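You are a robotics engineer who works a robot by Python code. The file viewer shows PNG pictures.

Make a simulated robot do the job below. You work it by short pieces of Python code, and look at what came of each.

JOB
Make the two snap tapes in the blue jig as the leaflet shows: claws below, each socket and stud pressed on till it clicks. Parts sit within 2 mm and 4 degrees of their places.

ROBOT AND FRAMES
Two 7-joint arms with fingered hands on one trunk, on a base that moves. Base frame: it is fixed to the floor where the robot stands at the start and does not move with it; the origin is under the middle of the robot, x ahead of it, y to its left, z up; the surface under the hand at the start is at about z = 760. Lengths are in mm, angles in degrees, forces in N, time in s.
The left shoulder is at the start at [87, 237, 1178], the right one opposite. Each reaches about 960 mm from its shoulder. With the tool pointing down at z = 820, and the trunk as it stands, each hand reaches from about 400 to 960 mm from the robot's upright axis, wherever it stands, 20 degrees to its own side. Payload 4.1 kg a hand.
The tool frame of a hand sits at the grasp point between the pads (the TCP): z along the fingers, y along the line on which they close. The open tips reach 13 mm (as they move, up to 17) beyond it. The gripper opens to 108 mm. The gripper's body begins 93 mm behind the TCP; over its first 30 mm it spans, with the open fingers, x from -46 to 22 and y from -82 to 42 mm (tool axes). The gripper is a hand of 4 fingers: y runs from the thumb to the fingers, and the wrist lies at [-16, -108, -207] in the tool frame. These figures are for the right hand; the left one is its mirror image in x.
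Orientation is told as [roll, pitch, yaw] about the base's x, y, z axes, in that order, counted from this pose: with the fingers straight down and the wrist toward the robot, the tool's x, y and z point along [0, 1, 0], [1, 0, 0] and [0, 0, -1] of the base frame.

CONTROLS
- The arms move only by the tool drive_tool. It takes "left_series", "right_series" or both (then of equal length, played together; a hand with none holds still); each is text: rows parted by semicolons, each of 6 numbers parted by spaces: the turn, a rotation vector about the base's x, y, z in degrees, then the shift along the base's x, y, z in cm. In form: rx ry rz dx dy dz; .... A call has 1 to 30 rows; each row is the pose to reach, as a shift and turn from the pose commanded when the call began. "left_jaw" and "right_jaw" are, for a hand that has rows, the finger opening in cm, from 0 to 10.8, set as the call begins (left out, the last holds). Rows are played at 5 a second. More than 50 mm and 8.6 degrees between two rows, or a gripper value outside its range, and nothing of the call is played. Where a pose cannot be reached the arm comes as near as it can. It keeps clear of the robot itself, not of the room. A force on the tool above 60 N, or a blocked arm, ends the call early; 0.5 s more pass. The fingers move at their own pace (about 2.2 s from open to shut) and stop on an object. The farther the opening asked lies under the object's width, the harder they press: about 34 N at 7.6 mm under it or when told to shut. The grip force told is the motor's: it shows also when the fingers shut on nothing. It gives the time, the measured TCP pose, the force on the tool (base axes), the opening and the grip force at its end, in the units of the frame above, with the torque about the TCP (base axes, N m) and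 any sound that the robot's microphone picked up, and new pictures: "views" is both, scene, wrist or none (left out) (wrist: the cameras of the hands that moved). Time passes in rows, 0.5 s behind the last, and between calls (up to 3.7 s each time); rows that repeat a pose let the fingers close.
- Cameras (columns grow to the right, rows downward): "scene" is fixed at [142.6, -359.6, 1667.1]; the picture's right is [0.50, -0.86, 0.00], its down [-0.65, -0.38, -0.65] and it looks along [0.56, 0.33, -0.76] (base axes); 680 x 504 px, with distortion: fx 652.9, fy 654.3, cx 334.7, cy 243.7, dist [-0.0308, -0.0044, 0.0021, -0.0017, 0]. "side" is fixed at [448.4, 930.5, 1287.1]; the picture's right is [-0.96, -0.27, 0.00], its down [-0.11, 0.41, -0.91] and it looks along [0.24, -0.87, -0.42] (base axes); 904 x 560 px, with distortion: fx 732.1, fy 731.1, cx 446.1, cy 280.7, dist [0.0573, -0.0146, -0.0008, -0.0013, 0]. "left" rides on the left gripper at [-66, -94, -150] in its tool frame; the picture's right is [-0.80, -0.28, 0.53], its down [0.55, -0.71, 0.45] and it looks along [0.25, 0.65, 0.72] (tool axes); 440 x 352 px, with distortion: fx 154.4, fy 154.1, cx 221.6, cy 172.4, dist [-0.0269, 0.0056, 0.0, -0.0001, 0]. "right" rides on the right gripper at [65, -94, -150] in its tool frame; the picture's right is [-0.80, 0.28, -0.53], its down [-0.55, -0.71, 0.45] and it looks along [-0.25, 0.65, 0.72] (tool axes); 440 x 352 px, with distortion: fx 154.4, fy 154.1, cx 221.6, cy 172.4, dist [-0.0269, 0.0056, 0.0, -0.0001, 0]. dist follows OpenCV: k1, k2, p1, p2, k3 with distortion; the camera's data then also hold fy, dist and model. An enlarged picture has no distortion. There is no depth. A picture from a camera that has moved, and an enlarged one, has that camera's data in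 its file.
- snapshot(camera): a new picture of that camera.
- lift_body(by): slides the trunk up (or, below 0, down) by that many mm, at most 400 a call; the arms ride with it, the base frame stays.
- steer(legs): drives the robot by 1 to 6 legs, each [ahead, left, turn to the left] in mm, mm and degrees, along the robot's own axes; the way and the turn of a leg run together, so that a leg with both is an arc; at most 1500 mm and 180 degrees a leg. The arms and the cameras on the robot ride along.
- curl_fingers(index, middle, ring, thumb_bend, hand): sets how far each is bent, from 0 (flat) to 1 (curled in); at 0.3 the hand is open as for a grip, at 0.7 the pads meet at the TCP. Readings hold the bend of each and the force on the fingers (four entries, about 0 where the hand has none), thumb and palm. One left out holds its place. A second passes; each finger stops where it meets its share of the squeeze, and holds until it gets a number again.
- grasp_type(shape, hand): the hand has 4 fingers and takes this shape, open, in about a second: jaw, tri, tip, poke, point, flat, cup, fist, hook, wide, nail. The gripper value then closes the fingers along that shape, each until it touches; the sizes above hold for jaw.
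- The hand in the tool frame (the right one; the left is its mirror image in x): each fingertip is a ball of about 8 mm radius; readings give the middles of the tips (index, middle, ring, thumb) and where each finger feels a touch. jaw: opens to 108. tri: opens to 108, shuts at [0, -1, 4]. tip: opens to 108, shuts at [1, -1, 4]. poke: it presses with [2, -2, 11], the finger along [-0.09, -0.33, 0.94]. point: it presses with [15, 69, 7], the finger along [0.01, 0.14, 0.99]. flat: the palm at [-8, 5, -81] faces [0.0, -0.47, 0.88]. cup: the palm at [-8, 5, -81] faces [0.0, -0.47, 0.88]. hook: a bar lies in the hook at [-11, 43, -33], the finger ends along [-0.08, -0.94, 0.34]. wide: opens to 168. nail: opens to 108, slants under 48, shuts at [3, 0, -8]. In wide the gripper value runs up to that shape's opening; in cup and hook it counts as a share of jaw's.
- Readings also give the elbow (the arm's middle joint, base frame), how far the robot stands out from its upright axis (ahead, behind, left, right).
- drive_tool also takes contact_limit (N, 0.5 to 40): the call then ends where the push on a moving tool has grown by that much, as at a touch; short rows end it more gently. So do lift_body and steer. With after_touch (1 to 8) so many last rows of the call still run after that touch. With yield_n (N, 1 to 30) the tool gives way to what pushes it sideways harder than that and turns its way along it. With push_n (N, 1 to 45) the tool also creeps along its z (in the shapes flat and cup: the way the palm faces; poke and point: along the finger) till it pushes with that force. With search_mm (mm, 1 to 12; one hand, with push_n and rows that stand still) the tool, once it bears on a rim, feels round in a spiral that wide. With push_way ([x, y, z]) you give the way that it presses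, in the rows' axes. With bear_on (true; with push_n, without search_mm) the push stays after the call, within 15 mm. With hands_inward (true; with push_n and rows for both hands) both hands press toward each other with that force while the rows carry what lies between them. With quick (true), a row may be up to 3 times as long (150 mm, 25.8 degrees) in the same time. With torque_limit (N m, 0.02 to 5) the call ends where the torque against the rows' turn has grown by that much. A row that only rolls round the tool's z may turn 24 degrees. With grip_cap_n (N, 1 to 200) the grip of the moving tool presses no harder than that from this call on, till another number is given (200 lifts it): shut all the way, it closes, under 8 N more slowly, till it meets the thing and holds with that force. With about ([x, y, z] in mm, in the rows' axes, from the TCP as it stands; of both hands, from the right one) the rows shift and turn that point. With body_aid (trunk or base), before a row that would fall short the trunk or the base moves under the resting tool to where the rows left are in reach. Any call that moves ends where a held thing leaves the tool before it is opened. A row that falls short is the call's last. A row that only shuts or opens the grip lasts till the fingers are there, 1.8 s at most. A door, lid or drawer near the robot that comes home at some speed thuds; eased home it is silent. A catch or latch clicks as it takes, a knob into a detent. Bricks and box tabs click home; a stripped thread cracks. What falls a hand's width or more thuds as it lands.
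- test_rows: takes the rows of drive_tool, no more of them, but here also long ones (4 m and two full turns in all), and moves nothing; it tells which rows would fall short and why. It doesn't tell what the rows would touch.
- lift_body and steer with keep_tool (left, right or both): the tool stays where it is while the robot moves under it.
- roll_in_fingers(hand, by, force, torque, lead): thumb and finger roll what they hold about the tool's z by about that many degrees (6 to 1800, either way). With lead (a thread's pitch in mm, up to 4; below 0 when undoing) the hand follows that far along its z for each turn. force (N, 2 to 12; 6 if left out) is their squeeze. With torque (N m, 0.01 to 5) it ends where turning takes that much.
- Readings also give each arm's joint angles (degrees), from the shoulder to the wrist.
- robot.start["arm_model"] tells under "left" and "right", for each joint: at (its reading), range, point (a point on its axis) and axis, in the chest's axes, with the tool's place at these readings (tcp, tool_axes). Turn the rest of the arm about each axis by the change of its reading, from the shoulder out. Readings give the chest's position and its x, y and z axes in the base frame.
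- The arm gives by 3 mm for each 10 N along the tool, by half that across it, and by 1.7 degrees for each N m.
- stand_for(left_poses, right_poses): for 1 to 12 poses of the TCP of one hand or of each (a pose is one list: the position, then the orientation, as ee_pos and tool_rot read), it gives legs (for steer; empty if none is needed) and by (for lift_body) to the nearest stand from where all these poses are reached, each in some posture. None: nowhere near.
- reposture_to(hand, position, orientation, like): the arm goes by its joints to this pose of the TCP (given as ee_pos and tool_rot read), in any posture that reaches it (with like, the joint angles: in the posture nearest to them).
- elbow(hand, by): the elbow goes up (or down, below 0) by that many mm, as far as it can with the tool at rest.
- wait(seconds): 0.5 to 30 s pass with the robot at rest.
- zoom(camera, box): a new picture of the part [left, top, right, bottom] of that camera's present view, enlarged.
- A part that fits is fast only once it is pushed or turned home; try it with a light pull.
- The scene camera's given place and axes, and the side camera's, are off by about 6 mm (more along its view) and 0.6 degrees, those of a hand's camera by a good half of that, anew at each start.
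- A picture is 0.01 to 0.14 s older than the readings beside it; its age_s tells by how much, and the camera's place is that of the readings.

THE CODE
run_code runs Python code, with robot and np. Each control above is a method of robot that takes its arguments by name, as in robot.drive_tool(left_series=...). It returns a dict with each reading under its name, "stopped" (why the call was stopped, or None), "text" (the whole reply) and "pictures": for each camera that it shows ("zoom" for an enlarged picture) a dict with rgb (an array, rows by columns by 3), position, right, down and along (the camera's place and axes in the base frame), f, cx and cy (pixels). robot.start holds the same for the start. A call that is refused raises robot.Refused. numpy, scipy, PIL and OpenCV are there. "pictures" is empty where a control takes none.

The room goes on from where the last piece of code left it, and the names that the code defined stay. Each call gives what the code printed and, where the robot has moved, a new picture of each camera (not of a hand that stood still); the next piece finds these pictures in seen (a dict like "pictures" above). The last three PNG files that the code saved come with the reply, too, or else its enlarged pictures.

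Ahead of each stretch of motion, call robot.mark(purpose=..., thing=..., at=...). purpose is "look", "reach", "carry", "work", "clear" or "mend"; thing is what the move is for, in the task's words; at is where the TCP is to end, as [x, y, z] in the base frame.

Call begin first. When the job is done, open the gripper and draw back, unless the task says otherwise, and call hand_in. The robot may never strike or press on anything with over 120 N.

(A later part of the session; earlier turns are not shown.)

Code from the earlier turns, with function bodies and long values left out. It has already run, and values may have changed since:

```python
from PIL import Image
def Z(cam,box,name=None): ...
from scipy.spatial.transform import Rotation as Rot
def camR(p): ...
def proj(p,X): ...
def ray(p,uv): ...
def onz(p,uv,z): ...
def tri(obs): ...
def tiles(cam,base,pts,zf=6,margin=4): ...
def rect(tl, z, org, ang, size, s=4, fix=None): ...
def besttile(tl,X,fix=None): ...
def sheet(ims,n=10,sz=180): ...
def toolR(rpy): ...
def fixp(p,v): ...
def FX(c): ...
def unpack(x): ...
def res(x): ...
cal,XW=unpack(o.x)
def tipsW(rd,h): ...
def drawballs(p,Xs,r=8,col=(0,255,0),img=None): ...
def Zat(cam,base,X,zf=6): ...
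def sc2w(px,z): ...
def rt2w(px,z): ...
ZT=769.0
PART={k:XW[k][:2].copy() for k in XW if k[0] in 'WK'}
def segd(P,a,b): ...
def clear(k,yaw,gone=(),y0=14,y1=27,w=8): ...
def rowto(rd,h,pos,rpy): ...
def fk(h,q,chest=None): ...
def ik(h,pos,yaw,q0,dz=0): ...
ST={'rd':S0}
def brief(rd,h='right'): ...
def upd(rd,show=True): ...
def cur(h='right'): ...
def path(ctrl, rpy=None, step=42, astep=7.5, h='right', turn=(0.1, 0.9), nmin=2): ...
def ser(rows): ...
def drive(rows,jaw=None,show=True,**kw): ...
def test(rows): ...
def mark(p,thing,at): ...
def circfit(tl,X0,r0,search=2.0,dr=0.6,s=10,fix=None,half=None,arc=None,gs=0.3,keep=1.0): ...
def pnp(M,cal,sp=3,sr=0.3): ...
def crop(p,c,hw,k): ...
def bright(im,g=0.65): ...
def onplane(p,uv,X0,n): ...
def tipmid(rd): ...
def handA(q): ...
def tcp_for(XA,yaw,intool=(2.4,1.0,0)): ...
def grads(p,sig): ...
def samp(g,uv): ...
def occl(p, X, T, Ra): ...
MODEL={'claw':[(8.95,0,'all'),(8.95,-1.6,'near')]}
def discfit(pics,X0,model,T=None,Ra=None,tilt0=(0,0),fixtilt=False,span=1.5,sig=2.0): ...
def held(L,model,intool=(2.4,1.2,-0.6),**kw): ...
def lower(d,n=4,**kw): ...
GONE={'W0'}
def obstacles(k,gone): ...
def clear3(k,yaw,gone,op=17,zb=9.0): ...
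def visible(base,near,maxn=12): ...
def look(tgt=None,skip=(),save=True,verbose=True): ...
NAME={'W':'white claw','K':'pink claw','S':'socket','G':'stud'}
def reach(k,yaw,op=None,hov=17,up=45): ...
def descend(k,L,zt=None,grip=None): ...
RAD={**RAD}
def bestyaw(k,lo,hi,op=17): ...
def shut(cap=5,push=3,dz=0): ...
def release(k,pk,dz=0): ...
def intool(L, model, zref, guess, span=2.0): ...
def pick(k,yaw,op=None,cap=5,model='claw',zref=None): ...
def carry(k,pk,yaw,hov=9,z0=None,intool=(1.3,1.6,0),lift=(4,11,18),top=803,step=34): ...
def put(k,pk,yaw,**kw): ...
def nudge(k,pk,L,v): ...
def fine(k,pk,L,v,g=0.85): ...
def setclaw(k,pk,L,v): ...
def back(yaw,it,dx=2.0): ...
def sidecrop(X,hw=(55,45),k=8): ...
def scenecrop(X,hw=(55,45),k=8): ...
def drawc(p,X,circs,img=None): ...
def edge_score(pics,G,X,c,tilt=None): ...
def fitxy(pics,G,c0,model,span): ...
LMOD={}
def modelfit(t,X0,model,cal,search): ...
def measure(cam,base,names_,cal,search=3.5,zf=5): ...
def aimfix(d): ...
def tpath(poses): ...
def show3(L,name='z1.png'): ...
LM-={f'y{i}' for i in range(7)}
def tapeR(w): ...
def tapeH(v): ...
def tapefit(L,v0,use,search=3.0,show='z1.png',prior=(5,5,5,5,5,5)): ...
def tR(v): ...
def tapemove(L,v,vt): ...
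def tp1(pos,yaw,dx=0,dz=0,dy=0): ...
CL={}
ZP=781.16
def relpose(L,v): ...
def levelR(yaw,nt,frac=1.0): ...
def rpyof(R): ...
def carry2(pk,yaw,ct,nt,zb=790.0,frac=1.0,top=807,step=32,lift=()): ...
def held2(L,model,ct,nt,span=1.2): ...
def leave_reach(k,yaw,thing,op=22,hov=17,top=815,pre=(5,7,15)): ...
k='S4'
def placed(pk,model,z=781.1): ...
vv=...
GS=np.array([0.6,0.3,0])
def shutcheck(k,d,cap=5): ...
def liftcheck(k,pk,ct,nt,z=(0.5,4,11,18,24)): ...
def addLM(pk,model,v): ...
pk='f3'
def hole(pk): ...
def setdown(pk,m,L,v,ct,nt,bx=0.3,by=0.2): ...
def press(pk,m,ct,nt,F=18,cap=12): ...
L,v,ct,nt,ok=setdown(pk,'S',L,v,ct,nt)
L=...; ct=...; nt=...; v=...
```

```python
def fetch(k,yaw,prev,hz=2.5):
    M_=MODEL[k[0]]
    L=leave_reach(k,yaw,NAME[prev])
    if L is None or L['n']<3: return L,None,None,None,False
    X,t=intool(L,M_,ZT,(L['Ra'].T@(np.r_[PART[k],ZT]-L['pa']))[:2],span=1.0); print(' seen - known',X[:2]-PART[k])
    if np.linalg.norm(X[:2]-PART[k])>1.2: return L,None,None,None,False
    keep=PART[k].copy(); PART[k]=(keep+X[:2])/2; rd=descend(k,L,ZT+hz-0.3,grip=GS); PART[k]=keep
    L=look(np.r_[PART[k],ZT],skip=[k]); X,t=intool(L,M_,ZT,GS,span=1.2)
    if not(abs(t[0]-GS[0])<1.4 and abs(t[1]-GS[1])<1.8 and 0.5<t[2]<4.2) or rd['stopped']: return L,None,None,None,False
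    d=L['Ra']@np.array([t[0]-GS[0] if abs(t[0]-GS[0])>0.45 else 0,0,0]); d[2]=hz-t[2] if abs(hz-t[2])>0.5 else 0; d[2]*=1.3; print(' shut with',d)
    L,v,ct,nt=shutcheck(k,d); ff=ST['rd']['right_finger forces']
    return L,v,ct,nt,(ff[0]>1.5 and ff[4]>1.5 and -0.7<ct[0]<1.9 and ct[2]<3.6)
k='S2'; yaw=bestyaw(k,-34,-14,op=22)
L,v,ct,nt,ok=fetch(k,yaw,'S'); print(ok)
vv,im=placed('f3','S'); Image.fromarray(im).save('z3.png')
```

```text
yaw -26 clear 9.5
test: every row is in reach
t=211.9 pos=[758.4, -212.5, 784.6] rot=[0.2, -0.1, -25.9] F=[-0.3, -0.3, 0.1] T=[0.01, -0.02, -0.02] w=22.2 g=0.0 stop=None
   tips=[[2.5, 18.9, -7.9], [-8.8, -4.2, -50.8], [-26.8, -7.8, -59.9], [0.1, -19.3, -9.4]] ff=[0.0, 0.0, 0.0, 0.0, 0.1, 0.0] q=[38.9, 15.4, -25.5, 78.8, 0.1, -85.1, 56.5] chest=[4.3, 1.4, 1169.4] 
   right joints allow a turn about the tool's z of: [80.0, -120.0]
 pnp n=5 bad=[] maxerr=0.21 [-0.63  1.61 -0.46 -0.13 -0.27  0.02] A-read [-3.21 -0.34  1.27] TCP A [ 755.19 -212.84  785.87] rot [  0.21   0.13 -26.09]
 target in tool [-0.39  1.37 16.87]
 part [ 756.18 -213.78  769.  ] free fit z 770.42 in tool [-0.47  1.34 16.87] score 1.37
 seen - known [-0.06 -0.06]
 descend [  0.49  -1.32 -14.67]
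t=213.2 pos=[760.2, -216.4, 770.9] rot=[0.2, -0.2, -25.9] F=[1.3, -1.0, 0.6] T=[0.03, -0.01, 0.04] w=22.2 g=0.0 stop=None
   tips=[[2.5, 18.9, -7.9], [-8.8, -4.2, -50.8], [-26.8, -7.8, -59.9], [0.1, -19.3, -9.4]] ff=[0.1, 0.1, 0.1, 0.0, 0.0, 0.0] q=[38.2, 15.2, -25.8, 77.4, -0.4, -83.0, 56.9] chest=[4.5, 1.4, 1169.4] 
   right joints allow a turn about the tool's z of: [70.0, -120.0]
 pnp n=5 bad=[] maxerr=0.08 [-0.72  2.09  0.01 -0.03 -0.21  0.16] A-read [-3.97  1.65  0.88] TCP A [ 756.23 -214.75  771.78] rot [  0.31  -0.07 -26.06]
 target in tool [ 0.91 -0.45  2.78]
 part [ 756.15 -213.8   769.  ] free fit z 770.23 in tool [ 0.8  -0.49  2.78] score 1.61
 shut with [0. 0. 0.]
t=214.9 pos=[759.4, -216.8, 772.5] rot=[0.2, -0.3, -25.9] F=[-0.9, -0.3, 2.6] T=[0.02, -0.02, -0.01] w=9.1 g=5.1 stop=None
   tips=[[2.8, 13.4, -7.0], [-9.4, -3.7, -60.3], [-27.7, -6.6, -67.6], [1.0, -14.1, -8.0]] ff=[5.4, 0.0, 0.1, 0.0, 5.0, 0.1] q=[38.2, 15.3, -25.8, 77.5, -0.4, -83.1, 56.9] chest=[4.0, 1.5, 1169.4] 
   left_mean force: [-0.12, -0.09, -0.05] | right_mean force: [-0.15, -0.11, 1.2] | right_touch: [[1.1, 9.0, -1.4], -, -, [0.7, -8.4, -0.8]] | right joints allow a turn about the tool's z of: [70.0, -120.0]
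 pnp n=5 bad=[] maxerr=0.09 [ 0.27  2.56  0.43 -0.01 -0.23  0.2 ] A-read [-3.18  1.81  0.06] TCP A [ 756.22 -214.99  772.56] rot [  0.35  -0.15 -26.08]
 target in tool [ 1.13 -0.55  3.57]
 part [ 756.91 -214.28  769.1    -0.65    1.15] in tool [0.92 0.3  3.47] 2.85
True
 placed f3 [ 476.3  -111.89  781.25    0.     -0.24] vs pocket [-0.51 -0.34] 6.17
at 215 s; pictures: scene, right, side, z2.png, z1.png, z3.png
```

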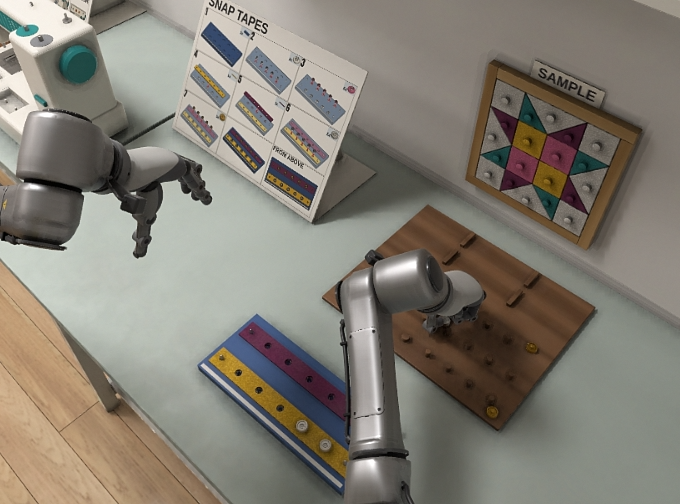

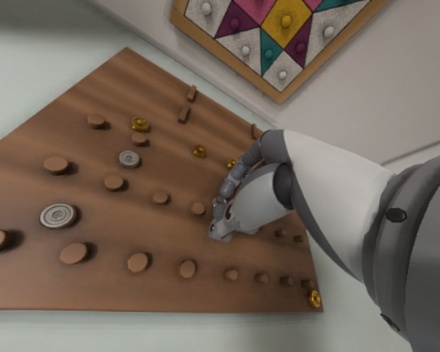

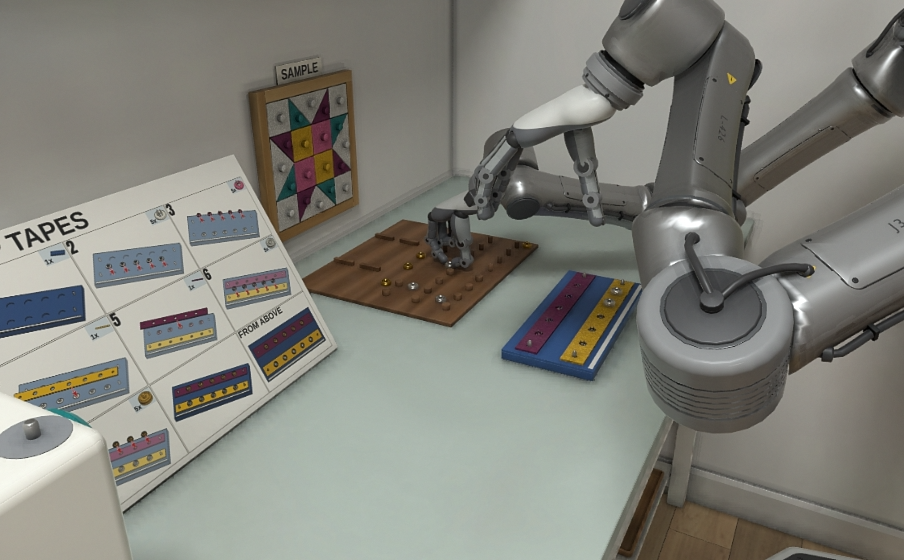

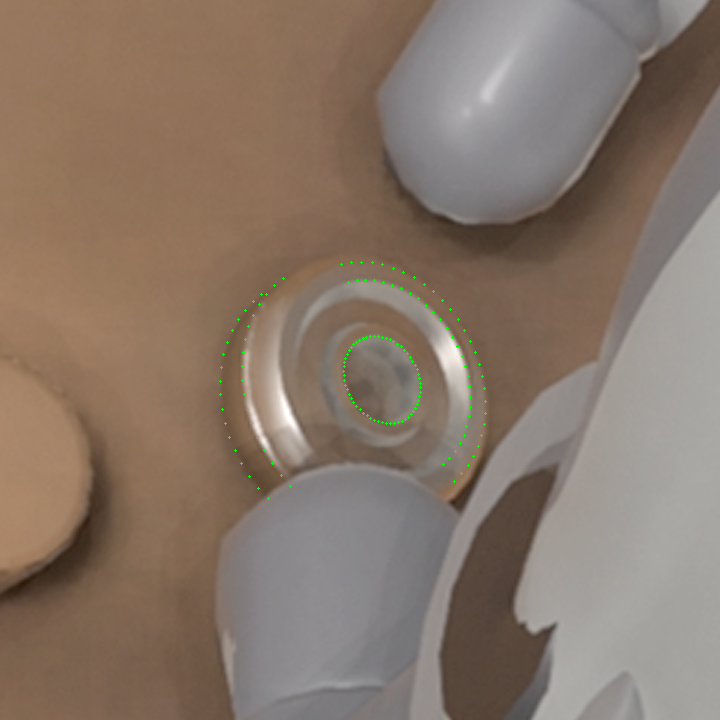

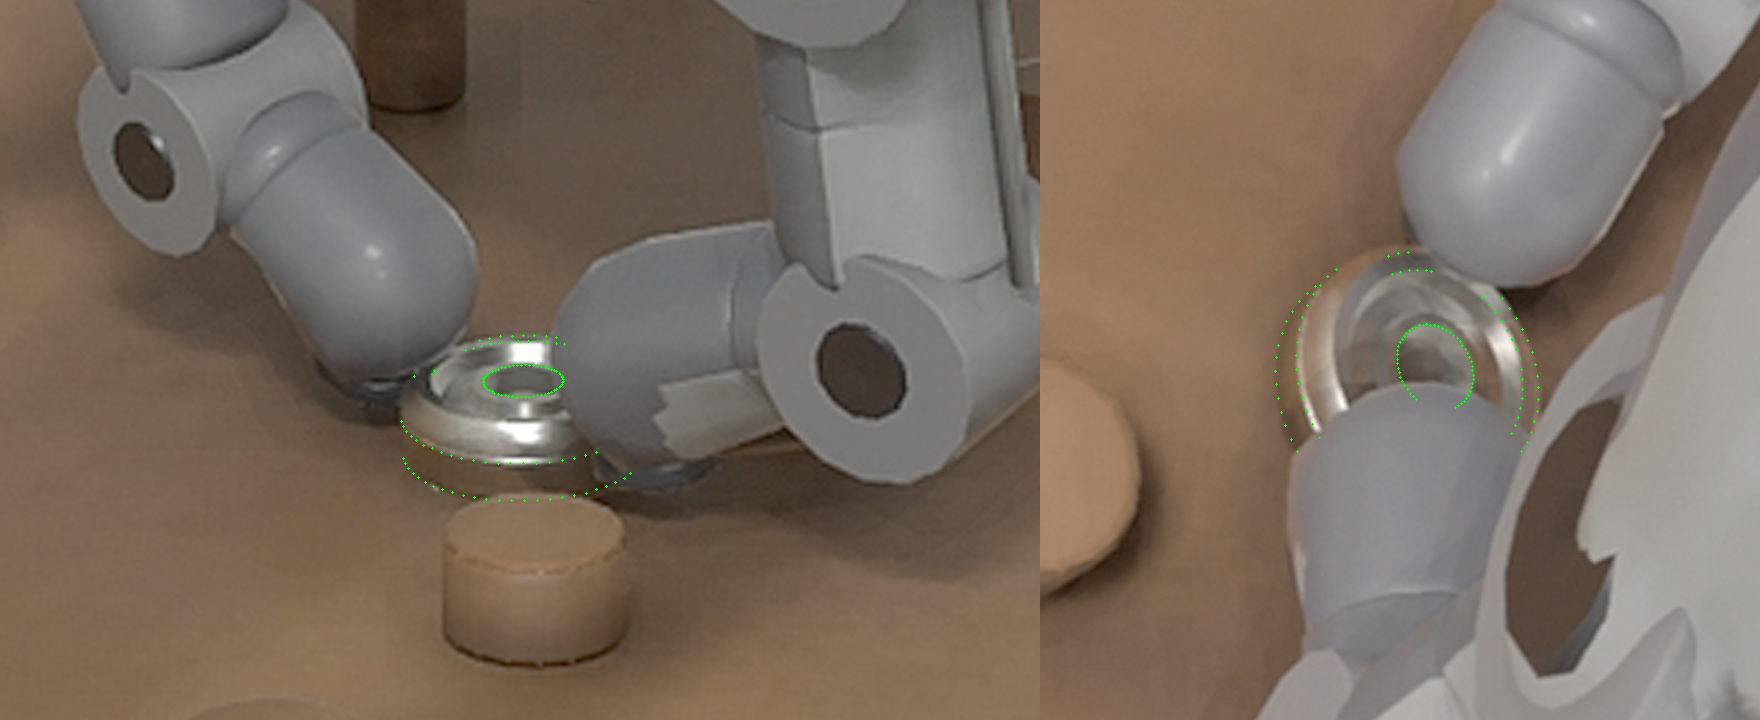

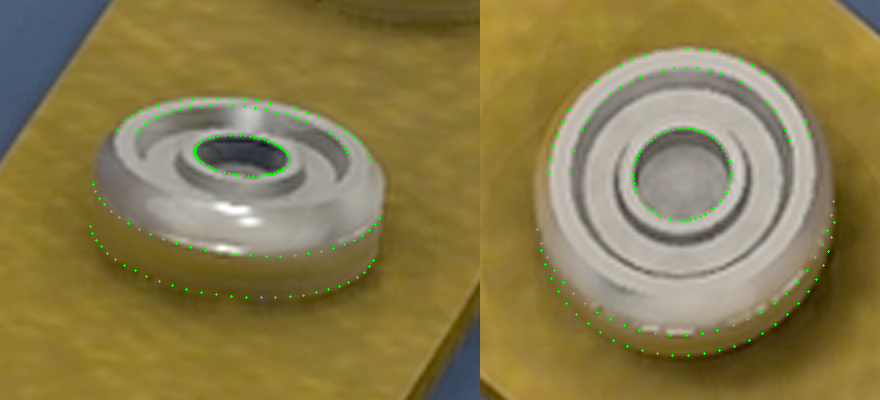

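```python
addLM('f3','S',vv)
def deliver(k,pk,ct,nt,yaw=-11,auto=True):
    m=k[0]; mark('carry',NAME[m],tcp_for(np.r_[CL[pk][:2],ZP+4.2],yaw,(0.5,0.4,0)))
    ct=np.r_[ct[0]-0.3,ct[1],max(ct[2]+0.3,3.4)]
    L=carry2(pk,yaw,ct,nt,lift=(3,9,16),zb=789.8); GONE.add(k)
    if L is None: return None,None,ct,nt,None
    v,ct,nt=held2(L,MODEL[m],ct,nt,span=1.3); e=v[:3]-CL[pk]; print(' hover err',e); ff=ST['rd']['right_finger forces']
    if not(auto and ff[0]>1 and ff[4]>1 and np.linalg.norm(e[:2])<2.5 and np.hypot(*v[3:5])<4.5 and L['n']>=3): return L,v,ct,nt,None
    L,v,ct,nt,ok=setdown(pk,m,L,v,ct,nt)
    if not ok: return L,v,ct,nt,None
    return press(pk,m,ct,nt)
pk='f2'; L,v,ct,nt,h=deliver(k,pk,ct,nt)
```

```text
test: every row is in reach
t=219.1 pos=[485.6, -68.7, 790.7] rot=[1.5, -0.6, -10.9] F=[-0.4, 0.2, -0.2] T=[-0.04, -0.01, 0.0] w=9.8 g=3.3 stop=None
   tips=[[1.8, 13.0, -7.3], [-8.9, -3.8, -59.4], [-26.8, -5.9, -67.0], [1.1, -14.5, -9.0]] ff=[2.6, 0.0, 0.1, 0.1, 2.6, 0.0] q=[15.6, 11.8, -49.0, 124.4, -14.8, -106.6, 59.9] chest=[3.9, -0.4, 1170.0] 
   right_touch: [[-0.5, 9.5, 0.5], -, -, [-0.4, -7.5, -0.9]] | right joints allow a turn about the tool's z of: [30.0, -340.0]
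 pnp n=6 bad=[] maxerr=0.17 [-1.8   1.31  0.23  0.02 -0.29  0.1 ] A-read [-1.47  1.12 -0.02] TCP A [484.13 -67.58 790.68] rot [  1.56  -0.46 -11.06]
 target in tool [-0.8   1.48  6.31]
part [484.66 -67.12 786.95  -6.99   1.58] score 3.68 in tool [0.45 0.4  3.74]
 hover err [-0.86  1.37  2.59]
at 219 s; pictures: scene, right, side, z1.png
```

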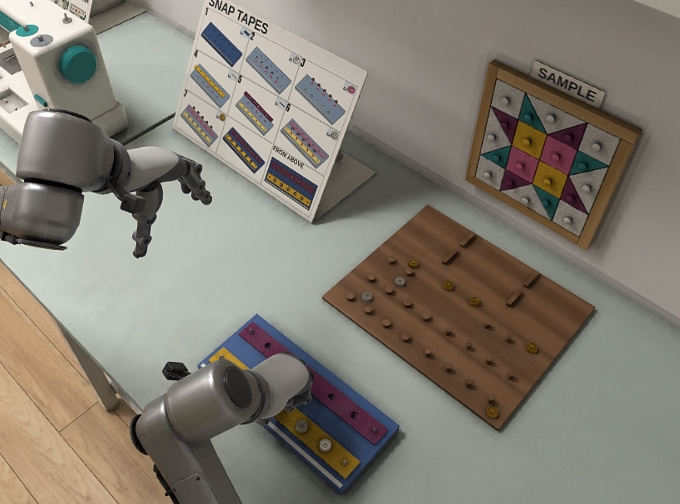

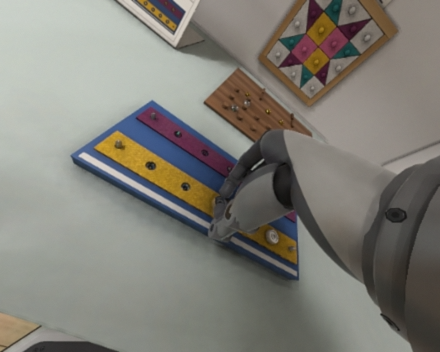

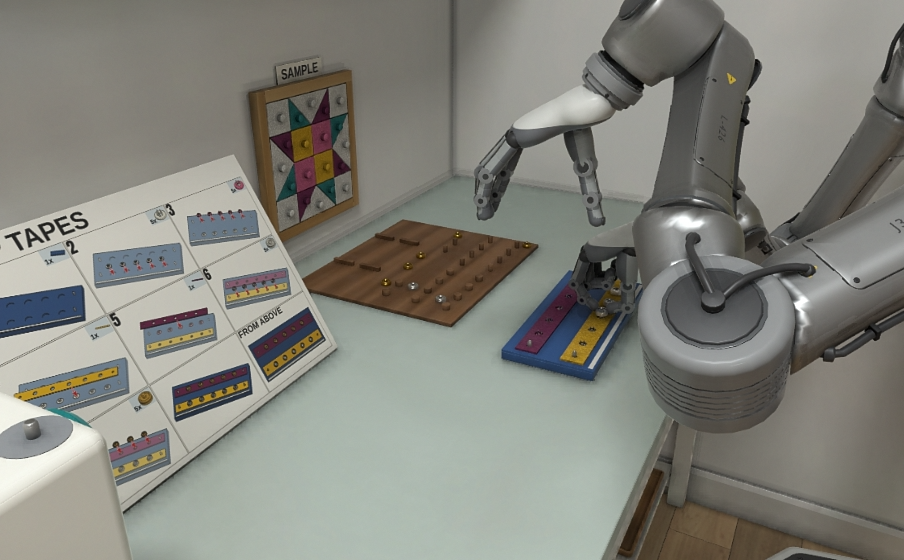

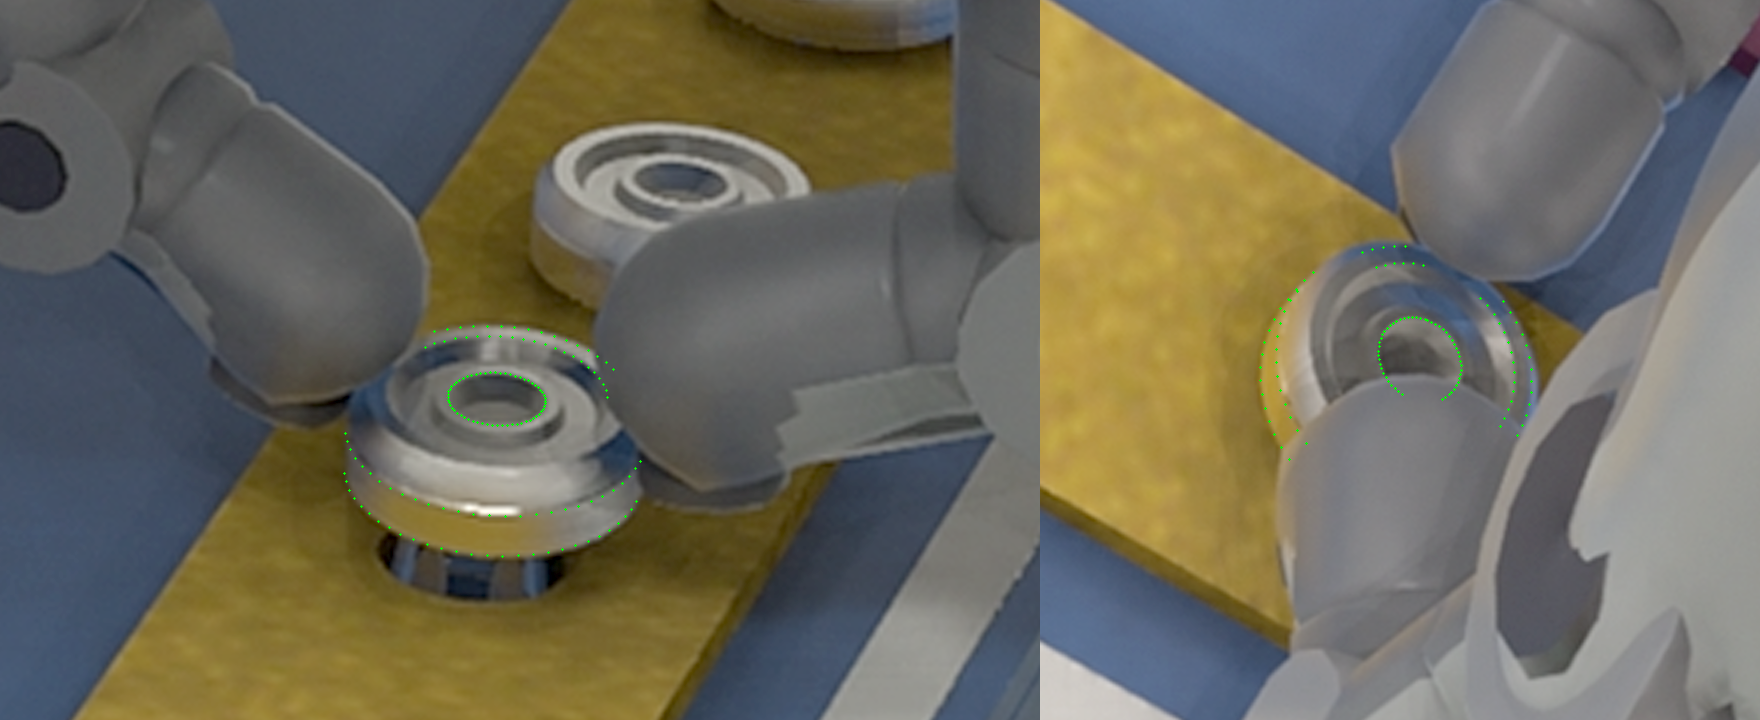

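```python
def setdown(pk,m,L,v,ct,nt,bx=0.2,by=0.1,frac=0.85):
    tl=np.array([v[3],v[4],0.]); rv=-tl*frac if np.linalg.norm(tl)>3 else np.zeros(3)
    c2=np.r_[CL[pk][:2]+[bx,by],ZP-0.3]; d=c2+Rot.from_rotvec(rv,degrees=True).apply(L['pa']-v[:3])-L['pa']; print(' lower',d,rv)
    free=max(v[2]-785.6,0.3); big=np.linalg.norm(rv)>0 or np.linalg.norm(d[:2])>1.0
    if big: a=np.array([.5,1,1,1,1,1]); z=-np.r_[free*.3,free*.7,free+(-d[2]-free)*np.array([.12,.5,.82,1])]
    else: a=np.array([.5,1,1,1,1]); t=np.arange(1,6)/5; z=d[2]*(0.4*t+0.6*np.sin(t*np.pi/2))
    rd=drive(np.c_[a[:,None]*rv,a*d[0]/10,a*d[1]/10,z/10],contact_limit=3)
    L=look(CL[pk],skip=[hole(pk)]); v,ct,nt=held2(L,MODEL[m],ct,nt,span=0.8); e=v[:3]-np.r_[CL[pk][:2],ZP]; print(' err',e)
    return L,v,ct,nt,(np.linalg.norm(e[:2])<0.9 and e[2]<1.5 and np.hypot(*v[3:5])<5)
L,v,ct,nt,ok=setdown(pk,'S',L,v,ct,nt)
if ok: L,v,ct,nt,h=press(pk,'S',ct,nt)
```

```text
lower [ 0.97 -1.65 -6.17] [ 5.94 -1.34 -0.  ]
t=220.8 pos=[488.5, -71.8, 784.8] rot=[7.5, -0.9, -10.8] F=[-0.4, -0.2, 1.5] T=[0.0, -0.01, -0.03] w=10.7 g=3.0 stop=None
   tips=[[1.9, 13.1, -9.0], [-9.1, -4.5, -58.4], [-26.9, -6.8, -66.3], [1.1, -14.5, -9.0]] ff=[3.1, 0.1, 0.0, 0.0, 3.4, 0.0] q=[12.5, 13.7, -46.9, 126.1, -12.6, -100.0, 61.8] chest=[3.6, -0.4, 1170.4] 
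   right_touch: [[0.1, 10.1, -0.5], -, -, [-1.7, -8.3, -1.0]] | right joints allow a turn about the tool's z of: [30.0, -340.0]
 pnp n=6 bad=[] maxerr=0.25 [-1.59  1.37  0.96  0.25 -0.2   0.12] A-read [-3.02  1.84  0.88] TCP A [485.48 -69.96 785.68] rot [  7.58  -0.75 -11.  ]
 target in tool [ 1.27 -0.26  1.49]
part [486.35 -69.08 782.05   0.82   0.17] score 4.32 in tool [0.55 0.64 3.74]
 err [ 0.84 -0.59  0.89]
at 221 s; pictures: scene, right, side, z1.png
```

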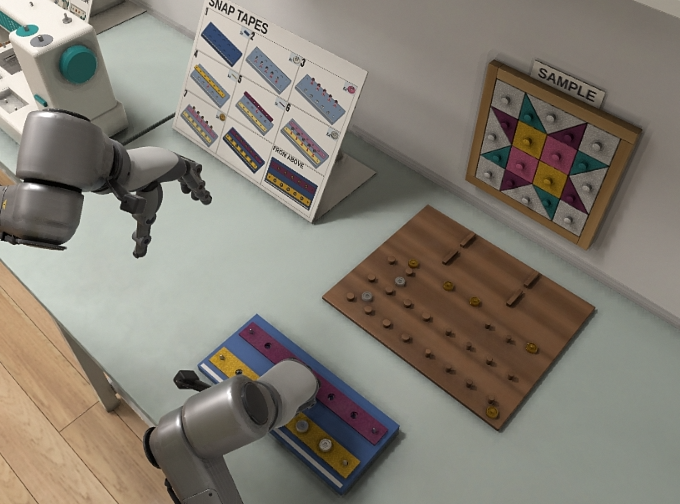

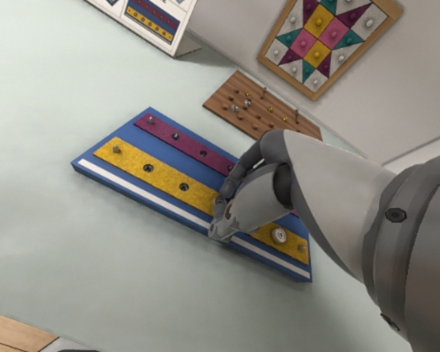

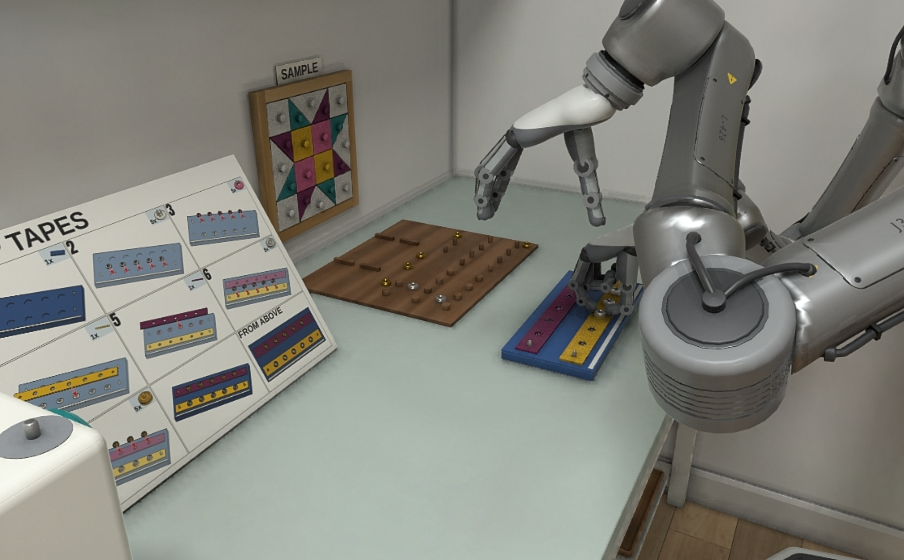

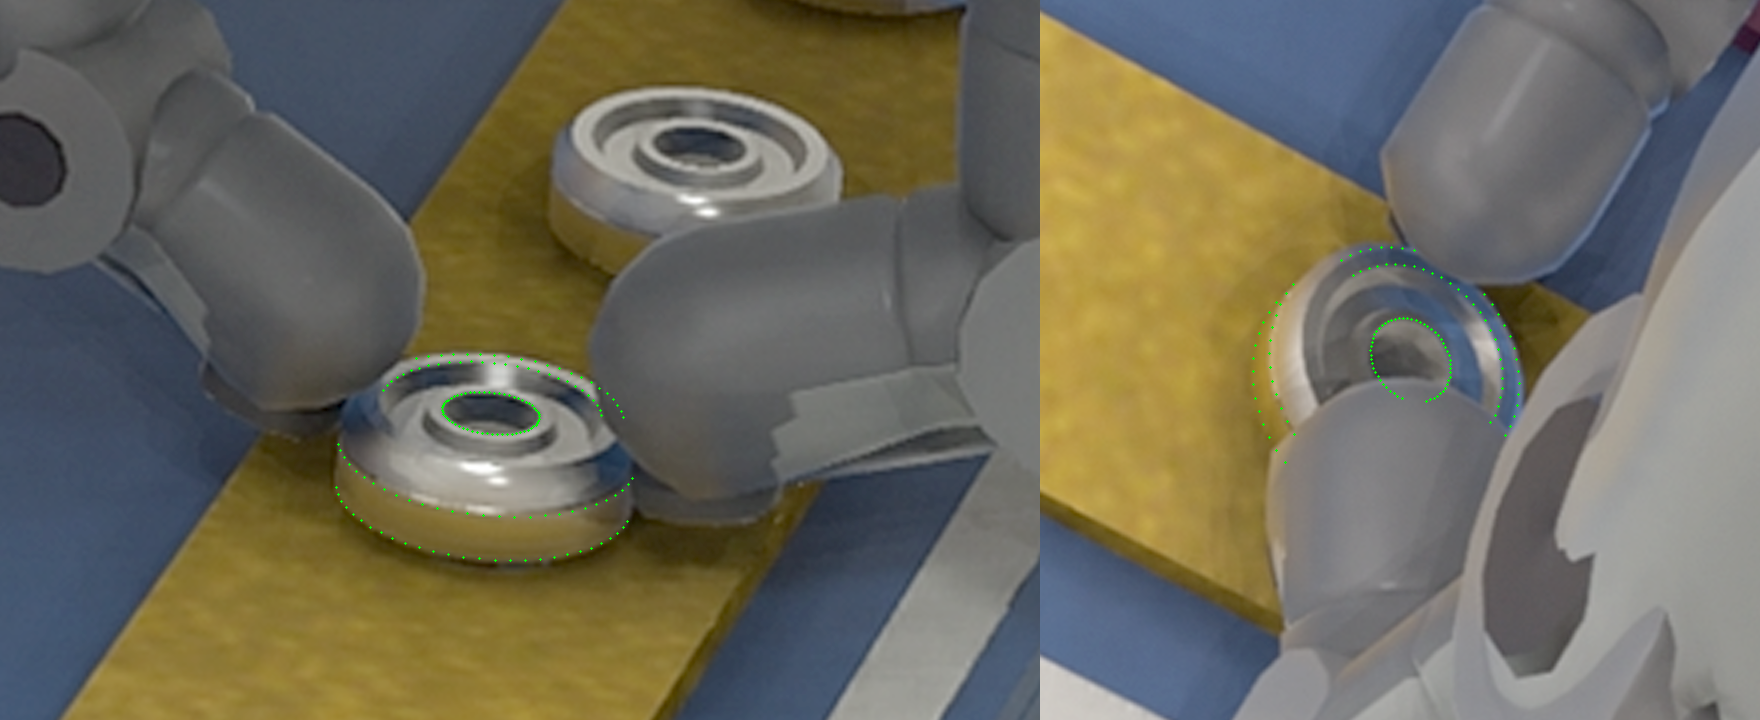

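```python
def press(pk,m,ct,nt,F=18,cap=12,sh=(0,0)):
    p0,_=cur(); mark('work',NAME[m],p0-[0,0,2])
    rows=np.zeros((6,6)); rows[:,3:5]=np.array(sh)/10
    rd=drive(rows,jaw=0,grip_cap_n=cap,push_n=F,push_way=[0,0,-1]); print(' HEARD',rd.get('heard'))
    L=look(CL[pk],skip=[hole(pk)]); v,ct,nt=held2(L,MODEL[m],np.r_[ct[:2],L['pa'][2]-781.1],nt,span=0.8); print(' err',v[:3]-np.r_[CL[pk][:2],ZP])
    return L,v,ct,nt,rd.get('heard')
L,v,ct,nt,h=press(pk,'S',ct,nt,sh=(-0.7,0.4))
```

```text
t=222.3 pos=[487.3, -71.2, 781.9] rot=[7.7, -1.2, -10.9] F=[0.5, -0.1, 18.1] T=[0.02, 0.01, 0.01] w=14.4 g=5.1 stop=None
   tips=[[2.5, 13.2, -9.0], [-9.1, -4.5, -58.4], [-26.9, -5.9, -66.1], [1.8, -13.6, -9.1]] ff=[12.9, 0.0, 0.1, 0.1, 13.3, 0.0] q=[12.1, 13.8, -46.9, 125.7, -12.9, -99.0, 62.0] chest=[1.6, 0.4, 1169.0] 
   left_mean force: [0.34, -0.06, -0.08] | right_mean force: [0.11, -0.03, 15.44] | right_touch: [[2.1, 9.1, -2.4], -, -, [0.3, -7.7, -2.7]] | right joints allow a turn about the tool's z of: [40.0, -340.0] | heard: snap
 HEARD snap
 pnp n=6 bad=[] maxerr=0.18 [-1.58  1.18  0.77  0.05 -0.21  0.13] A-read [-1.71  1.31  1.06] TCP A [485.59 -69.89 782.96] rot [  7.83  -1.08 -11.02]
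 target in tool [ 1.54 -0.31 -1.21]
part [486.31 -68.77 780.9    0.28   0.99] score 3.64 in tool [0.93 0.46 2.22]
 err [ 0.79 -0.29 -0.26]
at 222 s; pictures: scene, right, side, z1.png
```

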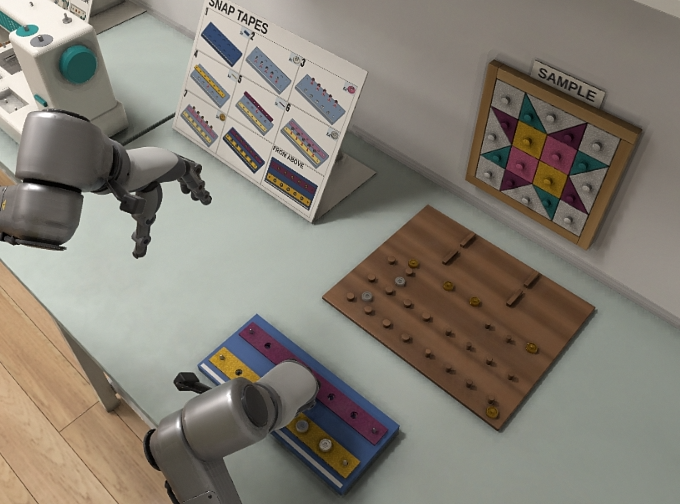

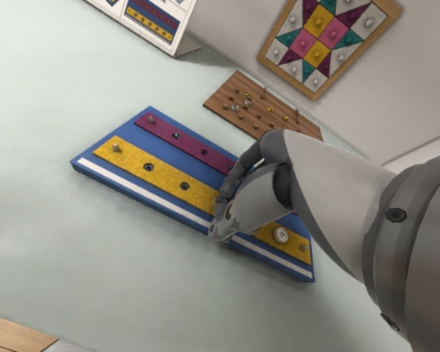

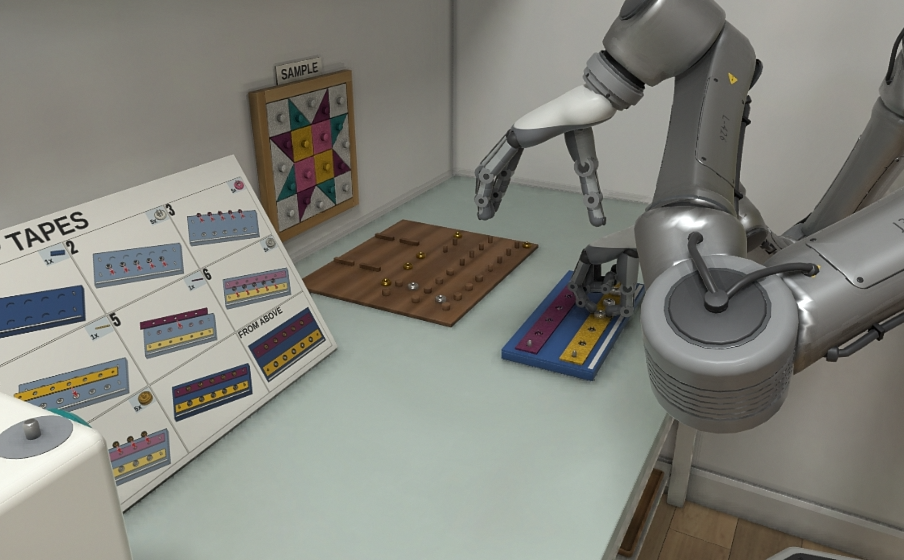

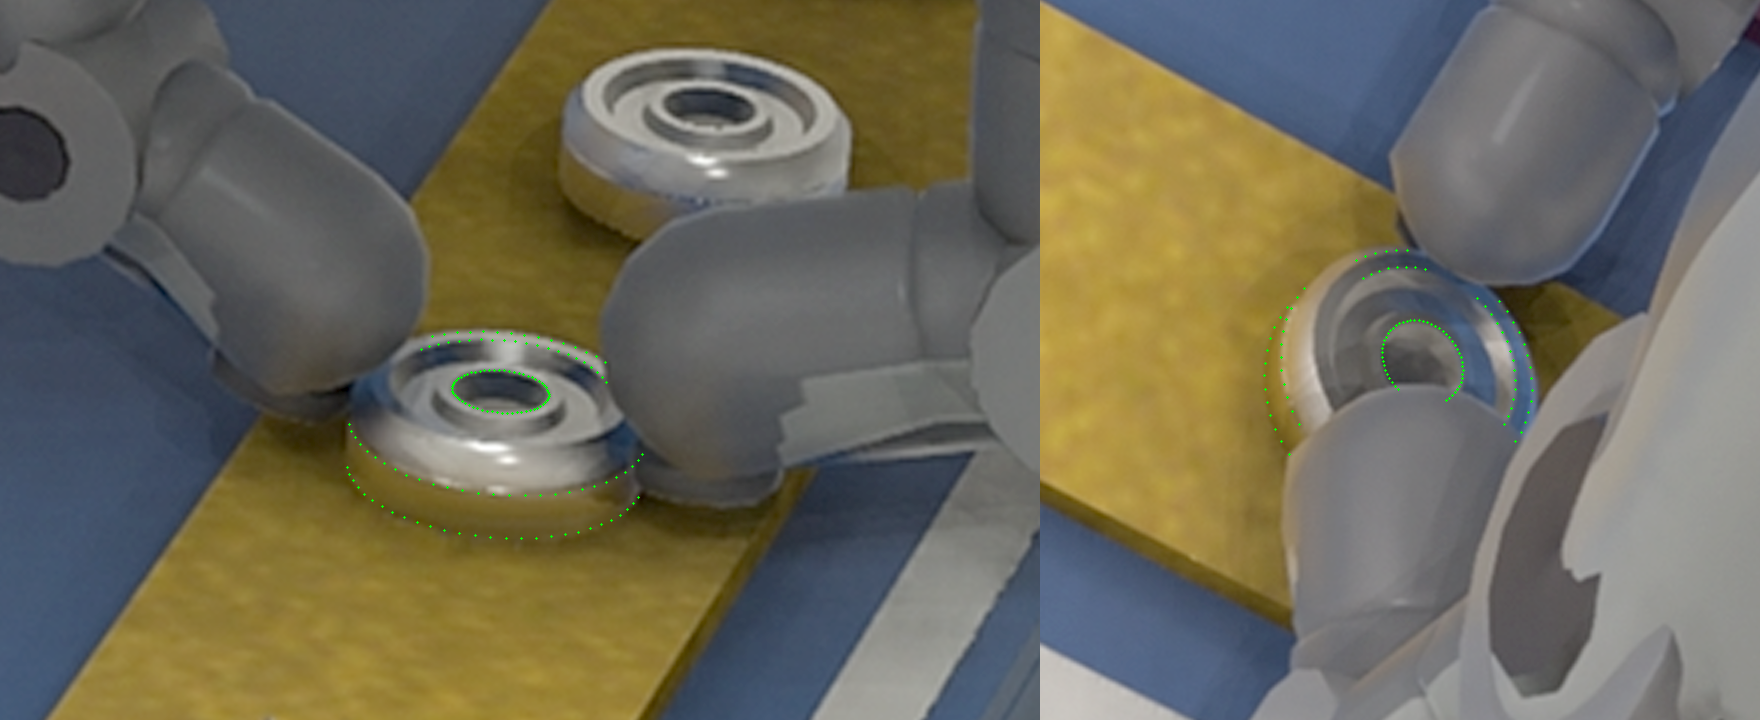

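```python
k='S1'; yaw=66; print(clear3(k,yaw,GONE,22), tp1(np.r_[PART[k]+[2,0],770],yaw))
L,v,ct,nt,ok=fetch(k,yaw,'S',hz=2.2); print(ok)
vv,im=placed('f2','S'); Image.fromarray(im).save('z3.png')
```

```text
7.288959413516389 ok
test: every row is in reach
t=228.2 pos=[795.6, -117.1, 785.8] rot=[0.6, -0.1, 66.0] F=[-0.1, -0.3, -0.2] T=[0.03, 0.0, 0.01] w=23.1 g=0.0 stop=None
   tips=[[2.2, 19.5, -8.6], [-8.3, -4.4, -50.9], [-27.3, -8.3, -59.3], [-0.2, -19.0, -9.4]] ff=[0.1, 0.1, 0.0, 0.0, 0.1, 0.0] q=[58.7, 22.3, -36.0, 53.0, 73.6, -66.4, -42.5] chest=[4.3, -1.1, 1170.0] 
   right joints allow a turn about the tool's z of: [140.0, -10.0]
 pnp n=2 bad=[] maxerr=0.01 [-1.33 -1.68  1.73  0.06 -0.2   0.08] A-read [-2.82  1.48 -0.07] TCP A [ 792.78 -115.62  785.73] rot [ 0.66  0.   65.88]
 target in tool [ 0.84  2.02 16.74]
False
 placed f2 [485.89 -68.15 781.19   0.3   -0.03] vs pocket [ 0.36 -0.67] 6.1
at 228 s; pictures: scene, right, side, z1.png, z3.png
```

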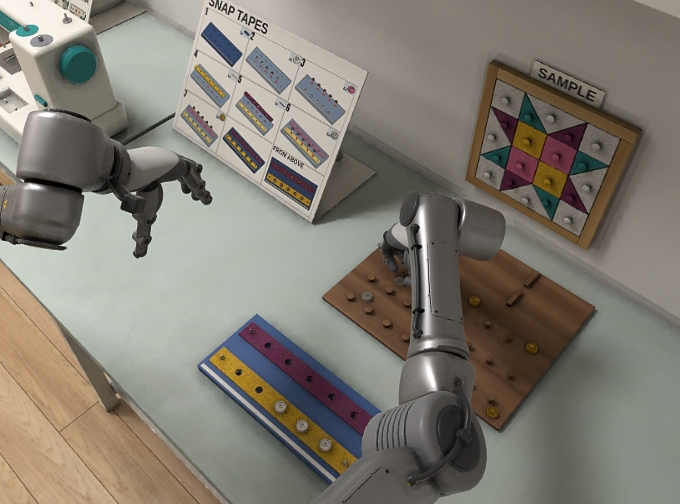

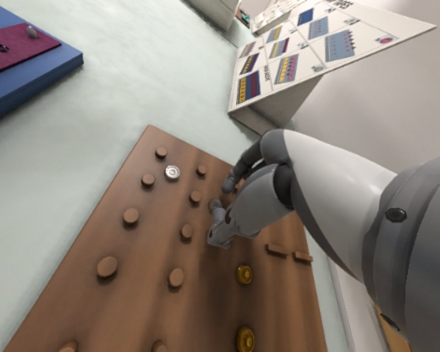

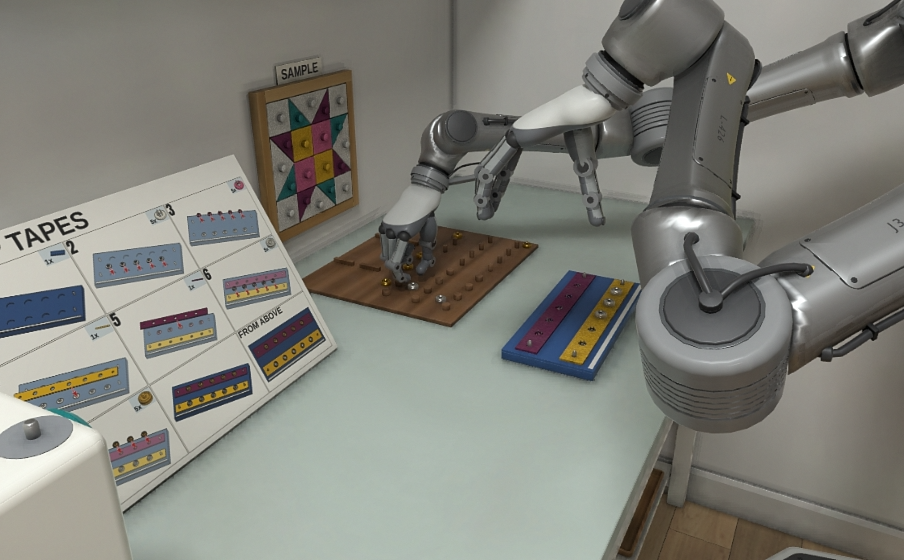

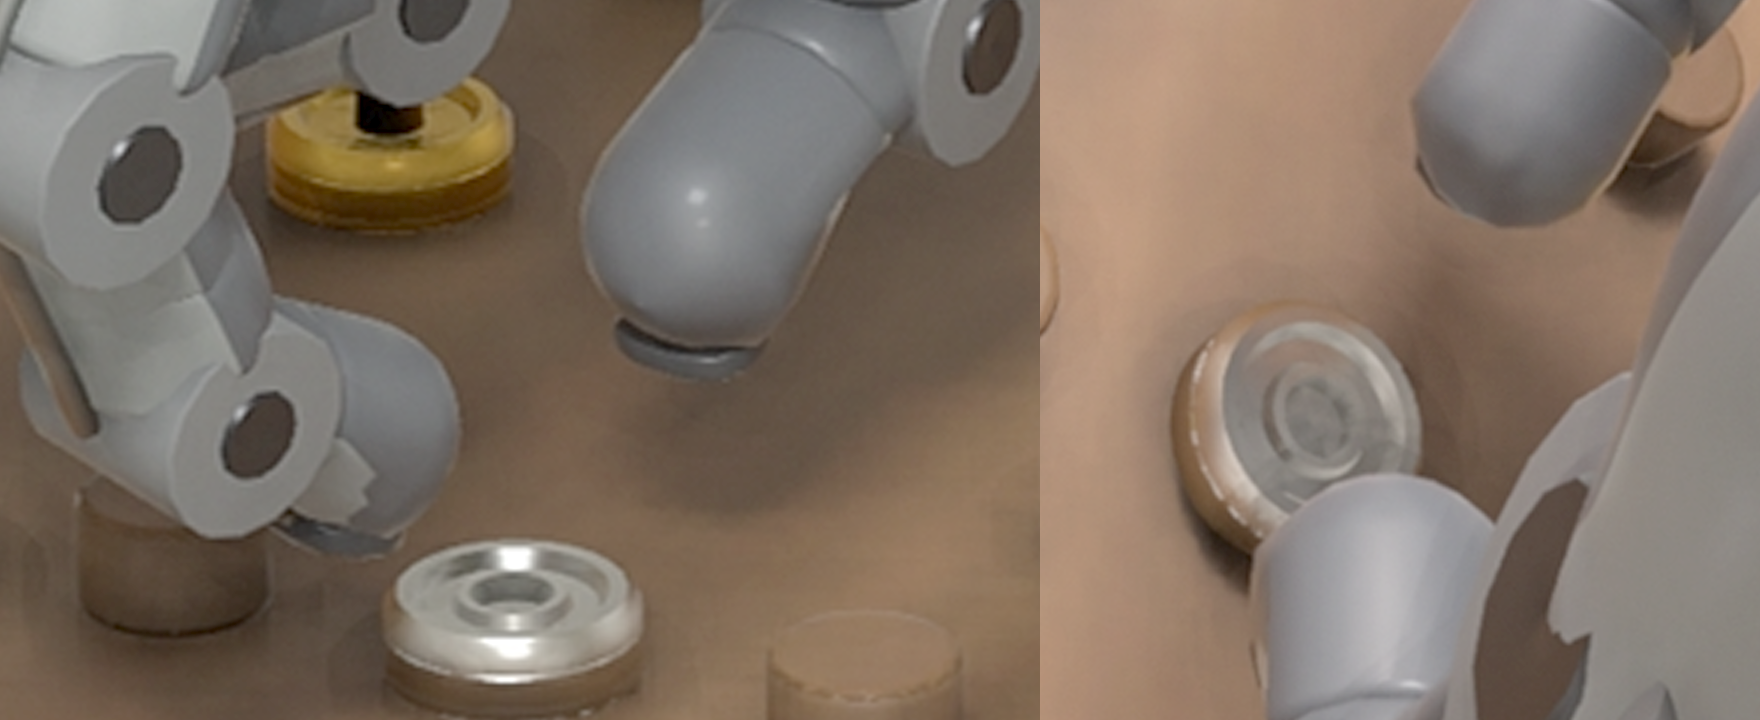

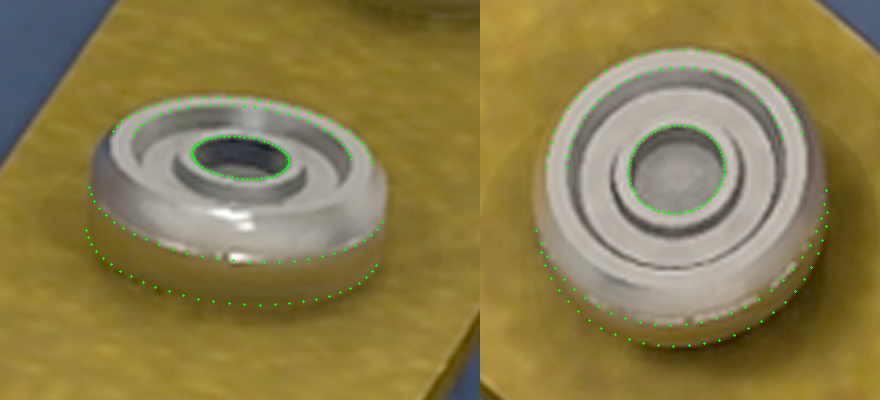

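```python
addLM('f2','S',vv)
def take(k,L,hz=2.2):
    M_=MODEL[k[0]]
    X,t=intool(L,M_,ZT,(L['Ra'].T@(np.r_[PART[k],ZT]-L['pa']))[:2],span=1.0); print(' seen - known',X[:2]-PART[k])
    if np.linalg.norm(X[:2]-PART[k])>1.2: return L,None,None,None,False
    keep=PART[k].copy(); PART[k]=(keep+X[:2])/2; rd=descend(k,L,ZT+hz-0.3,grip=GS); PART[k]=keep
    L=look(np.r_[PART[k],ZT],skip=[k]); X,t=intool(L,M_,ZT,GS,span=1.2)
    if not(abs(t[0]-GS[0])<1.4 and abs(t[1]-GS[1])<1.8 and 0.5<t[2]<4.2) or rd['stopped']: return L,None,None,None,False
    d=L['Ra']@np.array([t[0]-GS[0] if abs(t[0]-GS[0])>0.45 else 0,0,0]); d[2]=hz-t[2] if abs(hz-t[2])>0.5 else 0; d[2]*=1.3; print(' shut with',d)
    L,v,ct,nt=shutcheck(k,d); ff=ST['rd']['right_finger forces']
    return L,v,ct,nt,(ff[0]>1.5 and ff[4]>1.5 and -0.7<ct[0]<1.9 and ct[2]<3.7)
L,v,ct,nt,ok=take(k,L); print(ok)
```

```text
part [ 792.77 -113.38  769.  ] free fit z 770.04 in tool [ 0.74  2.05 16.74] score 1.48
 seen - known [ 0.1  -0.02]
 descend [  0.36   1.74 -14.83]
t=229.7 pos=[796.2, -113.2, 769.8] rot=[0.6, -0.1, 66.0] F=[-0.4, 0.2, 0.3] T=[-0.01, -0.03, 0.0] w=23.1 g=0.1 stop=None
   tips=[[2.2, 19.5, -8.6], [-8.3, -4.4, -50.9], [-27.3, -8.3, -59.3], [-0.2, -19.0, -9.4]] ff=[0.0, 0.0, 0.1, 0.0, 0.0, 0.0] q=[58.6, 21.1, -36.2, 50.4, 73.7, -65.2, -44.3] chest=[4.3, -1.1, 1170.0] 
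   right joints allow a turn about the tool's z of: [130.0, -10.0]
 pnp n=2 bad=[] maxerr=0.01 [-1.83 -1.59  0.77  0.05 -0.2   0.12] A-read [-3.65 -0.83  1.71] TCP A [ 792.55 -114.03  771.51] rot [ 0.66  0.01 65.85]
 target in tool [0.13 0.66 2.51]
 part [ 792.78 -113.33  769.  ] free fit z 770.47 in tool [0.05 0.73 2.51] score 1.74
 shut with [ 0.5  -0.22  0.  ]
t=231.4 pos=[795.0, -114.0, 770.6] rot=[0.6, -0.1, 66.0] F=[-0.7, -0.1, 1.6] T=[0.02, 0.02, 0.02] w=11.9 g=3.0 stop=None
   tips=[[1.7, 12.6, -7.7], [-9.6, -3.9, -59.5], [-26.7, -7.0, -66.9], [1.2, -14.3, -9.3]] ff=[2.9, 0.0, 0.0, 0.1, 3.1, 0.0] q=[58.7, 21.1, -36.1, 50.4, 73.7, -65.2, -44.3] chest=[4.0, -1.1, 1170.0] 
   left_mean force: [0.12, 0.22, 0.12] | right_mean force: [-0.03, -0.05, 1.88] | right_touch: [[-0.3, 9.2, -2.8], -, -, [-0.3, -9.4, -2.4]] | right joints allow a turn about the tool's z of: [130.0, -10.0]
 pnp n=2 bad=[] maxerr=0.02 [-0.02 -1.41  2.16  0.06 -0.2   0.05] A-read [-2.3   0.41  1.5 ] TCP A [ 792.7  -113.59  772.1 ] rot [ 0.74  0.06 65.89]
 target in tool [0.09 0.2  3.1 ]
 part [ 792.92 -113.35  769.05    0.2    -0.79] in tool [-0.14  0.31  3.05] 2.3
True
at 231 s; pictures: scene, right, side, z2.png, z1.png
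```

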